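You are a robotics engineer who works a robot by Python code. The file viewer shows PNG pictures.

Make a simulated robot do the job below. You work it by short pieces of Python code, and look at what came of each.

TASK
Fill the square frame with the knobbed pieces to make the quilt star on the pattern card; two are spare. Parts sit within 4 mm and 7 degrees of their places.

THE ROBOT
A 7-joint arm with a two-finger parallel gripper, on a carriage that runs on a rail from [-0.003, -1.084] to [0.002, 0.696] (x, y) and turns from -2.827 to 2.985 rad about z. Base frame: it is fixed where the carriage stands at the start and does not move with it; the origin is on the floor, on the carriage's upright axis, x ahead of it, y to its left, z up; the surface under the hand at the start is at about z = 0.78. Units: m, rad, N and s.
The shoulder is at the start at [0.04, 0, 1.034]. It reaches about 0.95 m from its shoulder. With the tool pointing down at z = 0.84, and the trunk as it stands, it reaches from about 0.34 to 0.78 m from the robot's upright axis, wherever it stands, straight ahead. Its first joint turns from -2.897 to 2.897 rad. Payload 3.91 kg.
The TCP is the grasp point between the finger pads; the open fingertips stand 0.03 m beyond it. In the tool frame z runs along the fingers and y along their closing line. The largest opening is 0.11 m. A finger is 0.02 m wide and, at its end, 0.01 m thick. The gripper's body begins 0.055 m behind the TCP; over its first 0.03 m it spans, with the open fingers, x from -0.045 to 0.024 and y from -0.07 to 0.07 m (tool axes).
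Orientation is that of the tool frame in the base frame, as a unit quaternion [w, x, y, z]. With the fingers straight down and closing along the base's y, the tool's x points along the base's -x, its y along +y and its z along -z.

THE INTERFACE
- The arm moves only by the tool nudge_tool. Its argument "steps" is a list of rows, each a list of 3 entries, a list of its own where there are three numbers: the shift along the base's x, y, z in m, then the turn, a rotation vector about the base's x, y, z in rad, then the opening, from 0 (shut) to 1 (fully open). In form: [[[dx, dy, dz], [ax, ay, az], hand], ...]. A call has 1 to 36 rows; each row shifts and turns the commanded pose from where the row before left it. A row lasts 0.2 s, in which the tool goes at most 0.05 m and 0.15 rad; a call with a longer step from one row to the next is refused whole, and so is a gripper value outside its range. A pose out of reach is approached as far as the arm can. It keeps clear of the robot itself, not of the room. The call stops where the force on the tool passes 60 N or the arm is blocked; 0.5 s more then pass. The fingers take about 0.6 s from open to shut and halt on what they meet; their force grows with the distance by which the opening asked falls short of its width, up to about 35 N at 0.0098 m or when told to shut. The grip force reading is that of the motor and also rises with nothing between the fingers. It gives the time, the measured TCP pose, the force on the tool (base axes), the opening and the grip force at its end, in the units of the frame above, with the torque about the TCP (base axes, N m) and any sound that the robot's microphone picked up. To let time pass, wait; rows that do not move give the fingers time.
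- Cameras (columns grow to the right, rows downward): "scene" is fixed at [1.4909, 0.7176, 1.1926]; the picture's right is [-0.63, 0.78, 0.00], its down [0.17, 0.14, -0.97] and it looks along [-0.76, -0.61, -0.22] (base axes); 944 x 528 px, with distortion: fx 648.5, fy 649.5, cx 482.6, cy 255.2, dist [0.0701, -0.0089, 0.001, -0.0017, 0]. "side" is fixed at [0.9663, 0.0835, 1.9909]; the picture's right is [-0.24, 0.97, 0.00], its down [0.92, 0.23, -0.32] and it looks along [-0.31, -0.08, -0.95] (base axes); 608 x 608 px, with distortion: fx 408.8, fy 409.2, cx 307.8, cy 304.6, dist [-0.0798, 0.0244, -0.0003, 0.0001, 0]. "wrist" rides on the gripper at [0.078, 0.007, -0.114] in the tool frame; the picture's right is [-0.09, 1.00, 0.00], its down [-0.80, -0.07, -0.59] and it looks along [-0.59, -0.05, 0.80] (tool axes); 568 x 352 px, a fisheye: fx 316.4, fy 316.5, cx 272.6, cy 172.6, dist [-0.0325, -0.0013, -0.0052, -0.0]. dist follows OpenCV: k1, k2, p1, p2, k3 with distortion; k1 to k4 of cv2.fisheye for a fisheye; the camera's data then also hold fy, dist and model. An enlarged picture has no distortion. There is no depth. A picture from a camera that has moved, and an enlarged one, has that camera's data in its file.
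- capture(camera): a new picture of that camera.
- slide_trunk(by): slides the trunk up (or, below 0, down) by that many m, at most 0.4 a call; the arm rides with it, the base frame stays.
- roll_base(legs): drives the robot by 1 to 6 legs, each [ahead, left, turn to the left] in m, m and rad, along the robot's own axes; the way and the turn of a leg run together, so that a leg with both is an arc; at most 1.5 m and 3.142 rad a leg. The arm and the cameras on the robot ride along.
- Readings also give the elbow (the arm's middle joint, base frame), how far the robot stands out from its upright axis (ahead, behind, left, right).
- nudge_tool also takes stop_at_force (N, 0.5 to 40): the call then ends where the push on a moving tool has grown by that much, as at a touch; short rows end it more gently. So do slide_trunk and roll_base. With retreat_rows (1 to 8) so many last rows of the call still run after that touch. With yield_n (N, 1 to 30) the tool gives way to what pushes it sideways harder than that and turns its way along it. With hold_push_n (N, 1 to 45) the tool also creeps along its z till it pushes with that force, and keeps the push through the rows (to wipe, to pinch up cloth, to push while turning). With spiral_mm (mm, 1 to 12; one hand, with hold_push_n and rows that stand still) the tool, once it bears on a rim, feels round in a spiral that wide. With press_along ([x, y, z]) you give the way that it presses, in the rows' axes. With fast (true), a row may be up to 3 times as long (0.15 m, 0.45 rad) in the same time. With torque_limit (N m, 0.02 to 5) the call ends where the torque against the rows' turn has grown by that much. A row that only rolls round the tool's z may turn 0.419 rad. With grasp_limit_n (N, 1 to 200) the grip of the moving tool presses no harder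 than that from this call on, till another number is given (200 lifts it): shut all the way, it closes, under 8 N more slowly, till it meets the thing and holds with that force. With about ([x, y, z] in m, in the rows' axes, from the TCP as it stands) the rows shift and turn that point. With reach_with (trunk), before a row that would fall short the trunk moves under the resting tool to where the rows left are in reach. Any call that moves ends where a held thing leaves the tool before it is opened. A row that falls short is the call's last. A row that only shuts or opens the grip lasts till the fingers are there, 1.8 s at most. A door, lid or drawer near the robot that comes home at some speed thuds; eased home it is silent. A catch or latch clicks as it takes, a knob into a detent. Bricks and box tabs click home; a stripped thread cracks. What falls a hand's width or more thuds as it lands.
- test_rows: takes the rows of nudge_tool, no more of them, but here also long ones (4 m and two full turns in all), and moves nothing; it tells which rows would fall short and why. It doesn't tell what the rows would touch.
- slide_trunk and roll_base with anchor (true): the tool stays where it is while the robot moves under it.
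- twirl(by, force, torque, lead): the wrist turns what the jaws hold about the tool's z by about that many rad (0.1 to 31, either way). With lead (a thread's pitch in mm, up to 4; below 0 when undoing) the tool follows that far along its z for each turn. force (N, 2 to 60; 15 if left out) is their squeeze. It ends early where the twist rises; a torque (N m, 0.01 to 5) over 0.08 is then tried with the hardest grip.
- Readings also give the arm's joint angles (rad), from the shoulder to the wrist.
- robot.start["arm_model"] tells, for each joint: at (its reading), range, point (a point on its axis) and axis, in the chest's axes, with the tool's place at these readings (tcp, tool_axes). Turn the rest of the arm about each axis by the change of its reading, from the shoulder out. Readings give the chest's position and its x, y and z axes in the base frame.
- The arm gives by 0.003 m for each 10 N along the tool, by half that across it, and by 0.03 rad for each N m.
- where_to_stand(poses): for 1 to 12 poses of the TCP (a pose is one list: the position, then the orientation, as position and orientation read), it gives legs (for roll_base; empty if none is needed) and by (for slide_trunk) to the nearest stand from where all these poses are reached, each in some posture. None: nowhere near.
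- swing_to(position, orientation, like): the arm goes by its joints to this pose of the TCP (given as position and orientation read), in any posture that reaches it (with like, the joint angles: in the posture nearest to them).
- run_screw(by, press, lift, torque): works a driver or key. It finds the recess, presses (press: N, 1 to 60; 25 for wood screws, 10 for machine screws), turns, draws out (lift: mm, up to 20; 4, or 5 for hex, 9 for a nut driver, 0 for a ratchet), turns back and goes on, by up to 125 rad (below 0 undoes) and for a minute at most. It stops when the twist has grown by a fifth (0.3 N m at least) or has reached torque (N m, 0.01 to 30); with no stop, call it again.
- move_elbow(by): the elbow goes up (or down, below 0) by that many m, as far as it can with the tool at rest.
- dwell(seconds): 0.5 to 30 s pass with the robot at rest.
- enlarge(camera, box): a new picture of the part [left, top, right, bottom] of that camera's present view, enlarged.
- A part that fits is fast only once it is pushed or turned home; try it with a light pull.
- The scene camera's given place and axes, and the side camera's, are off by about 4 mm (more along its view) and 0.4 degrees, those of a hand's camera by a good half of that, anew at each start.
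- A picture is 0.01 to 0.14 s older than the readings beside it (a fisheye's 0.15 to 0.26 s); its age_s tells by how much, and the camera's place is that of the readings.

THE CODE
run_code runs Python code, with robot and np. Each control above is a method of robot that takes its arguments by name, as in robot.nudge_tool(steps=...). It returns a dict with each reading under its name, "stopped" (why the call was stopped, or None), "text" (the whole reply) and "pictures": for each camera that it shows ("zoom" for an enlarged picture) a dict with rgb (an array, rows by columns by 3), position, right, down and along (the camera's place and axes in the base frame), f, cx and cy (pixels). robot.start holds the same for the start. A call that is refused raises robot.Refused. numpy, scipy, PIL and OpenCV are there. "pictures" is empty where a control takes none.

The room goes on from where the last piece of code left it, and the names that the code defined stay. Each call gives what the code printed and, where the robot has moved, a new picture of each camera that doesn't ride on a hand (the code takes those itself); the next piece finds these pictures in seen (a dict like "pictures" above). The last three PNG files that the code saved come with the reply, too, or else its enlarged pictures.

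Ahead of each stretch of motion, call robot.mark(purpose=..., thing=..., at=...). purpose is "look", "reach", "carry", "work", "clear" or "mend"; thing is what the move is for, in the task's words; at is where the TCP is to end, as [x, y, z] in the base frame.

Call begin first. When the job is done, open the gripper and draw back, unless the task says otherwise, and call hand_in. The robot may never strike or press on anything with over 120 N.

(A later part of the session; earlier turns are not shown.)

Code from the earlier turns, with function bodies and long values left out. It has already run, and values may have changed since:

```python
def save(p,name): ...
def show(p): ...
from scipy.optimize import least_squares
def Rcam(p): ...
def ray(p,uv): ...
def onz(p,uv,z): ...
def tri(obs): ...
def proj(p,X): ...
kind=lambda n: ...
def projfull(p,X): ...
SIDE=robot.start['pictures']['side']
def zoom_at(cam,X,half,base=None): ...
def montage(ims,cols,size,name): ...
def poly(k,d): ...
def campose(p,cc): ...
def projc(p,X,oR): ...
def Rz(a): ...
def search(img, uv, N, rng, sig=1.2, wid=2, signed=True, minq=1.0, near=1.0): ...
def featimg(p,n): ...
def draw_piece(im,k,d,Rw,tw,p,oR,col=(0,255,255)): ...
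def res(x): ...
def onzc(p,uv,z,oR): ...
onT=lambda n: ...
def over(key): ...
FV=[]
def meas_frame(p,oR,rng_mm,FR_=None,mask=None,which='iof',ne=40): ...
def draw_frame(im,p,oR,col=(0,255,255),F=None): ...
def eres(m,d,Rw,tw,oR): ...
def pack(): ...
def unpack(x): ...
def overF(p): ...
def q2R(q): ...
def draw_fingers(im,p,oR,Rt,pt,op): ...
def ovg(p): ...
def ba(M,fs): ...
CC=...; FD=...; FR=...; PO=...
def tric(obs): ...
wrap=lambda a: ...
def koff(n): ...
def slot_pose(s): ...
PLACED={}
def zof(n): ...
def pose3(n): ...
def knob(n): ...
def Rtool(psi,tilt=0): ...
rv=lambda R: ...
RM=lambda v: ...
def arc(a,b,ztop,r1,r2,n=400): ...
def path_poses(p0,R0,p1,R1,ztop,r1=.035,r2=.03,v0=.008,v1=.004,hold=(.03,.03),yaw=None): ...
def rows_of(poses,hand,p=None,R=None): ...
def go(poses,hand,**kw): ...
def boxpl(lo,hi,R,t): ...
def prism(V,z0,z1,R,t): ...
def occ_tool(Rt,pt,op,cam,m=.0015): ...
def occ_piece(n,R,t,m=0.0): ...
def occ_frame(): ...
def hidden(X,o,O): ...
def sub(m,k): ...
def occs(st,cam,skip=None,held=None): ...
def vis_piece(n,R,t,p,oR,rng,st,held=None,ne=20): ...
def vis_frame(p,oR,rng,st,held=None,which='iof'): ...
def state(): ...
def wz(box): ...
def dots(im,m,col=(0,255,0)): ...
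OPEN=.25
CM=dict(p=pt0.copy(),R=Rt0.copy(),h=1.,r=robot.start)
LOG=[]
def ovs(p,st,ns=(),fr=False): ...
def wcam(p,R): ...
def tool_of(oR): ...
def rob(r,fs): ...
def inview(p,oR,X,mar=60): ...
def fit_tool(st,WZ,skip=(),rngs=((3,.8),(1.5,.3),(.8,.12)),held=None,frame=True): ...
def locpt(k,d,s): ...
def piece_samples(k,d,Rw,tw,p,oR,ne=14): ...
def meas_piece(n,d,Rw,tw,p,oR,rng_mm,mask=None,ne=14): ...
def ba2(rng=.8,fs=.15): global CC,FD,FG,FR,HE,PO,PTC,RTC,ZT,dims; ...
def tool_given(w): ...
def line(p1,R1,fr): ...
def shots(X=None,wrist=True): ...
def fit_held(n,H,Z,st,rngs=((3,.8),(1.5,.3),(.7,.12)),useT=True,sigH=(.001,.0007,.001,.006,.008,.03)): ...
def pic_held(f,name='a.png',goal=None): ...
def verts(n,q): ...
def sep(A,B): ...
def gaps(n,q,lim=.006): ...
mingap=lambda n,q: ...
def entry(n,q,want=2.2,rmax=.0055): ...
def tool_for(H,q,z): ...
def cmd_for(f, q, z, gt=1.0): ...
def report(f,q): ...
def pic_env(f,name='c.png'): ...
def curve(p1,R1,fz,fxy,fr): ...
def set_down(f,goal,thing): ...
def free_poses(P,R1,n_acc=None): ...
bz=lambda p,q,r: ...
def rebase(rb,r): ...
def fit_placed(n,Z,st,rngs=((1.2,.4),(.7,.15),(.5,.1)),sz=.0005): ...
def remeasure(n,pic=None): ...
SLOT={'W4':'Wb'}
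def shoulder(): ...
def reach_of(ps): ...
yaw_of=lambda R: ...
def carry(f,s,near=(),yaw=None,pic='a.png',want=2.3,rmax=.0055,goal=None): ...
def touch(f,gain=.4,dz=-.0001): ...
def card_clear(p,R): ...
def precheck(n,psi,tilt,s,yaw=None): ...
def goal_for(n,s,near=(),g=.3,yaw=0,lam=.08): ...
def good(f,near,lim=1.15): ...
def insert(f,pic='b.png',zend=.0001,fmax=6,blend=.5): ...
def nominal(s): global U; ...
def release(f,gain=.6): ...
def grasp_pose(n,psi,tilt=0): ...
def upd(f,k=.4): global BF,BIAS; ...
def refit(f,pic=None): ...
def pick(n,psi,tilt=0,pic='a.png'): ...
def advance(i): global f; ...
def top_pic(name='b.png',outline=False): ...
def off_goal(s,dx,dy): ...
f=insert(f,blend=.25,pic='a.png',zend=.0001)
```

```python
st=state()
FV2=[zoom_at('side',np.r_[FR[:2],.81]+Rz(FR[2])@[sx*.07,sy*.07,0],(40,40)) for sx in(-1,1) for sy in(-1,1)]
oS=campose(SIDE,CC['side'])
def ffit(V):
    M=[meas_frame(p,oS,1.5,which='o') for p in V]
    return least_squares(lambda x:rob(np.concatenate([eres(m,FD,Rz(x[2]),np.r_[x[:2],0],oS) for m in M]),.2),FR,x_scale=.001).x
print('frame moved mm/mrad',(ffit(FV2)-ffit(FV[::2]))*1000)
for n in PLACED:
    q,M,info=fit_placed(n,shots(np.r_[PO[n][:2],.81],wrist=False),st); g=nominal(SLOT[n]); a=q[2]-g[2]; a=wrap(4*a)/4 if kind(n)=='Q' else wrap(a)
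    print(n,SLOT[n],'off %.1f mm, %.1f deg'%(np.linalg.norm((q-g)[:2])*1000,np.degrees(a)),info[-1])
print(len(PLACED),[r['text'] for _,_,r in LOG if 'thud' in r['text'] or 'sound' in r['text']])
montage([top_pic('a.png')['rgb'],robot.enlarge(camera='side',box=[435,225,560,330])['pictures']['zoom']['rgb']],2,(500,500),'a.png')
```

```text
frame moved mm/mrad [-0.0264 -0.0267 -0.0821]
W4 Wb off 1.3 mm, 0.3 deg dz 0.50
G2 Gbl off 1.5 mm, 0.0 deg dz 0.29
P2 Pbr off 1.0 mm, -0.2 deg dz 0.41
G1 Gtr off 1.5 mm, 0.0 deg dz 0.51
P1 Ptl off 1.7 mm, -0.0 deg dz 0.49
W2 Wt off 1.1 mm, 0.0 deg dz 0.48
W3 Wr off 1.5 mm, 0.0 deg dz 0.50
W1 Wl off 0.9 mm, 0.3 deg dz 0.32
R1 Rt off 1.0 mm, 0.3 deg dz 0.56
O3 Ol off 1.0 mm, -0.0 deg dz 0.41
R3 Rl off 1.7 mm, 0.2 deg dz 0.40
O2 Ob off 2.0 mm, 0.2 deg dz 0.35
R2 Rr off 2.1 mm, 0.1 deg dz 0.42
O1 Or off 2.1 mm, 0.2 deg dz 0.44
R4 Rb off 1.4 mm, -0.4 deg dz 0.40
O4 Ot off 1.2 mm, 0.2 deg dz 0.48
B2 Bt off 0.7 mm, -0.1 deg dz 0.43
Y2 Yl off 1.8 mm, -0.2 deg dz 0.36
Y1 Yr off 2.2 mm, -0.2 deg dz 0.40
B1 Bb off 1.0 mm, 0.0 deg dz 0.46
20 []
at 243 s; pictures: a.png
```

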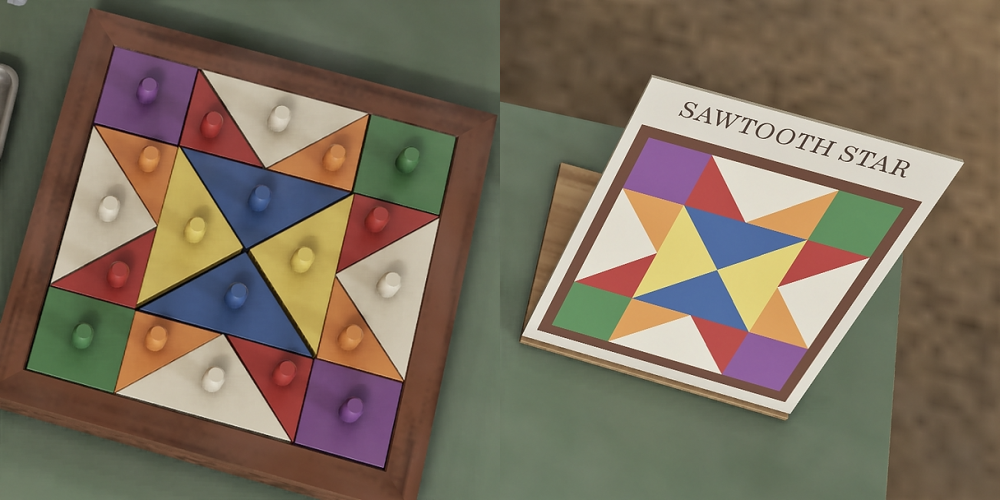

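```python
robot.mark(purpose='clear',thing='quilt star',at=CM['p'].tolist())
r=go([(CM['p'],CM['R'])],1.)
```

```text
t 243.9 rows 1 stop None read-cmd mm [2.2 3.9 1.6] mrad [-0.  -2.  -0.9] F [-0.7, 1.2, -1.6] op 0.1101 0.0
at 244 s; pictures: scene, side
```

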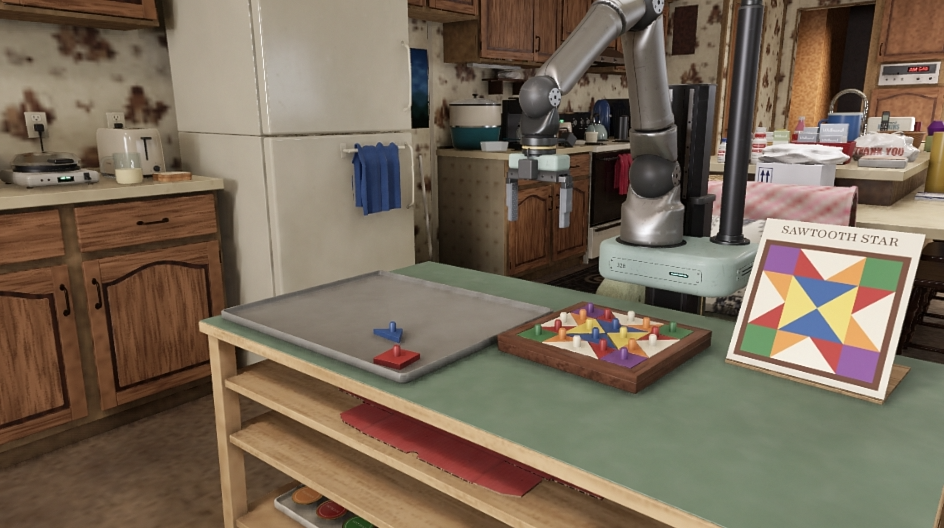

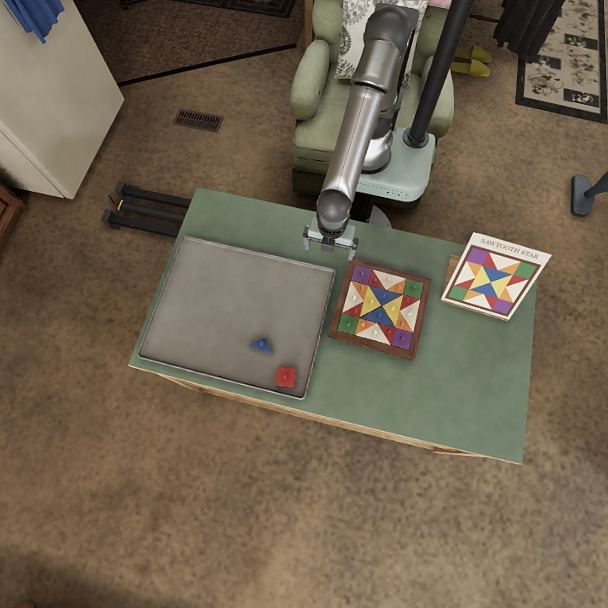

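Request:
hand_in()

```text
Handed in.
```

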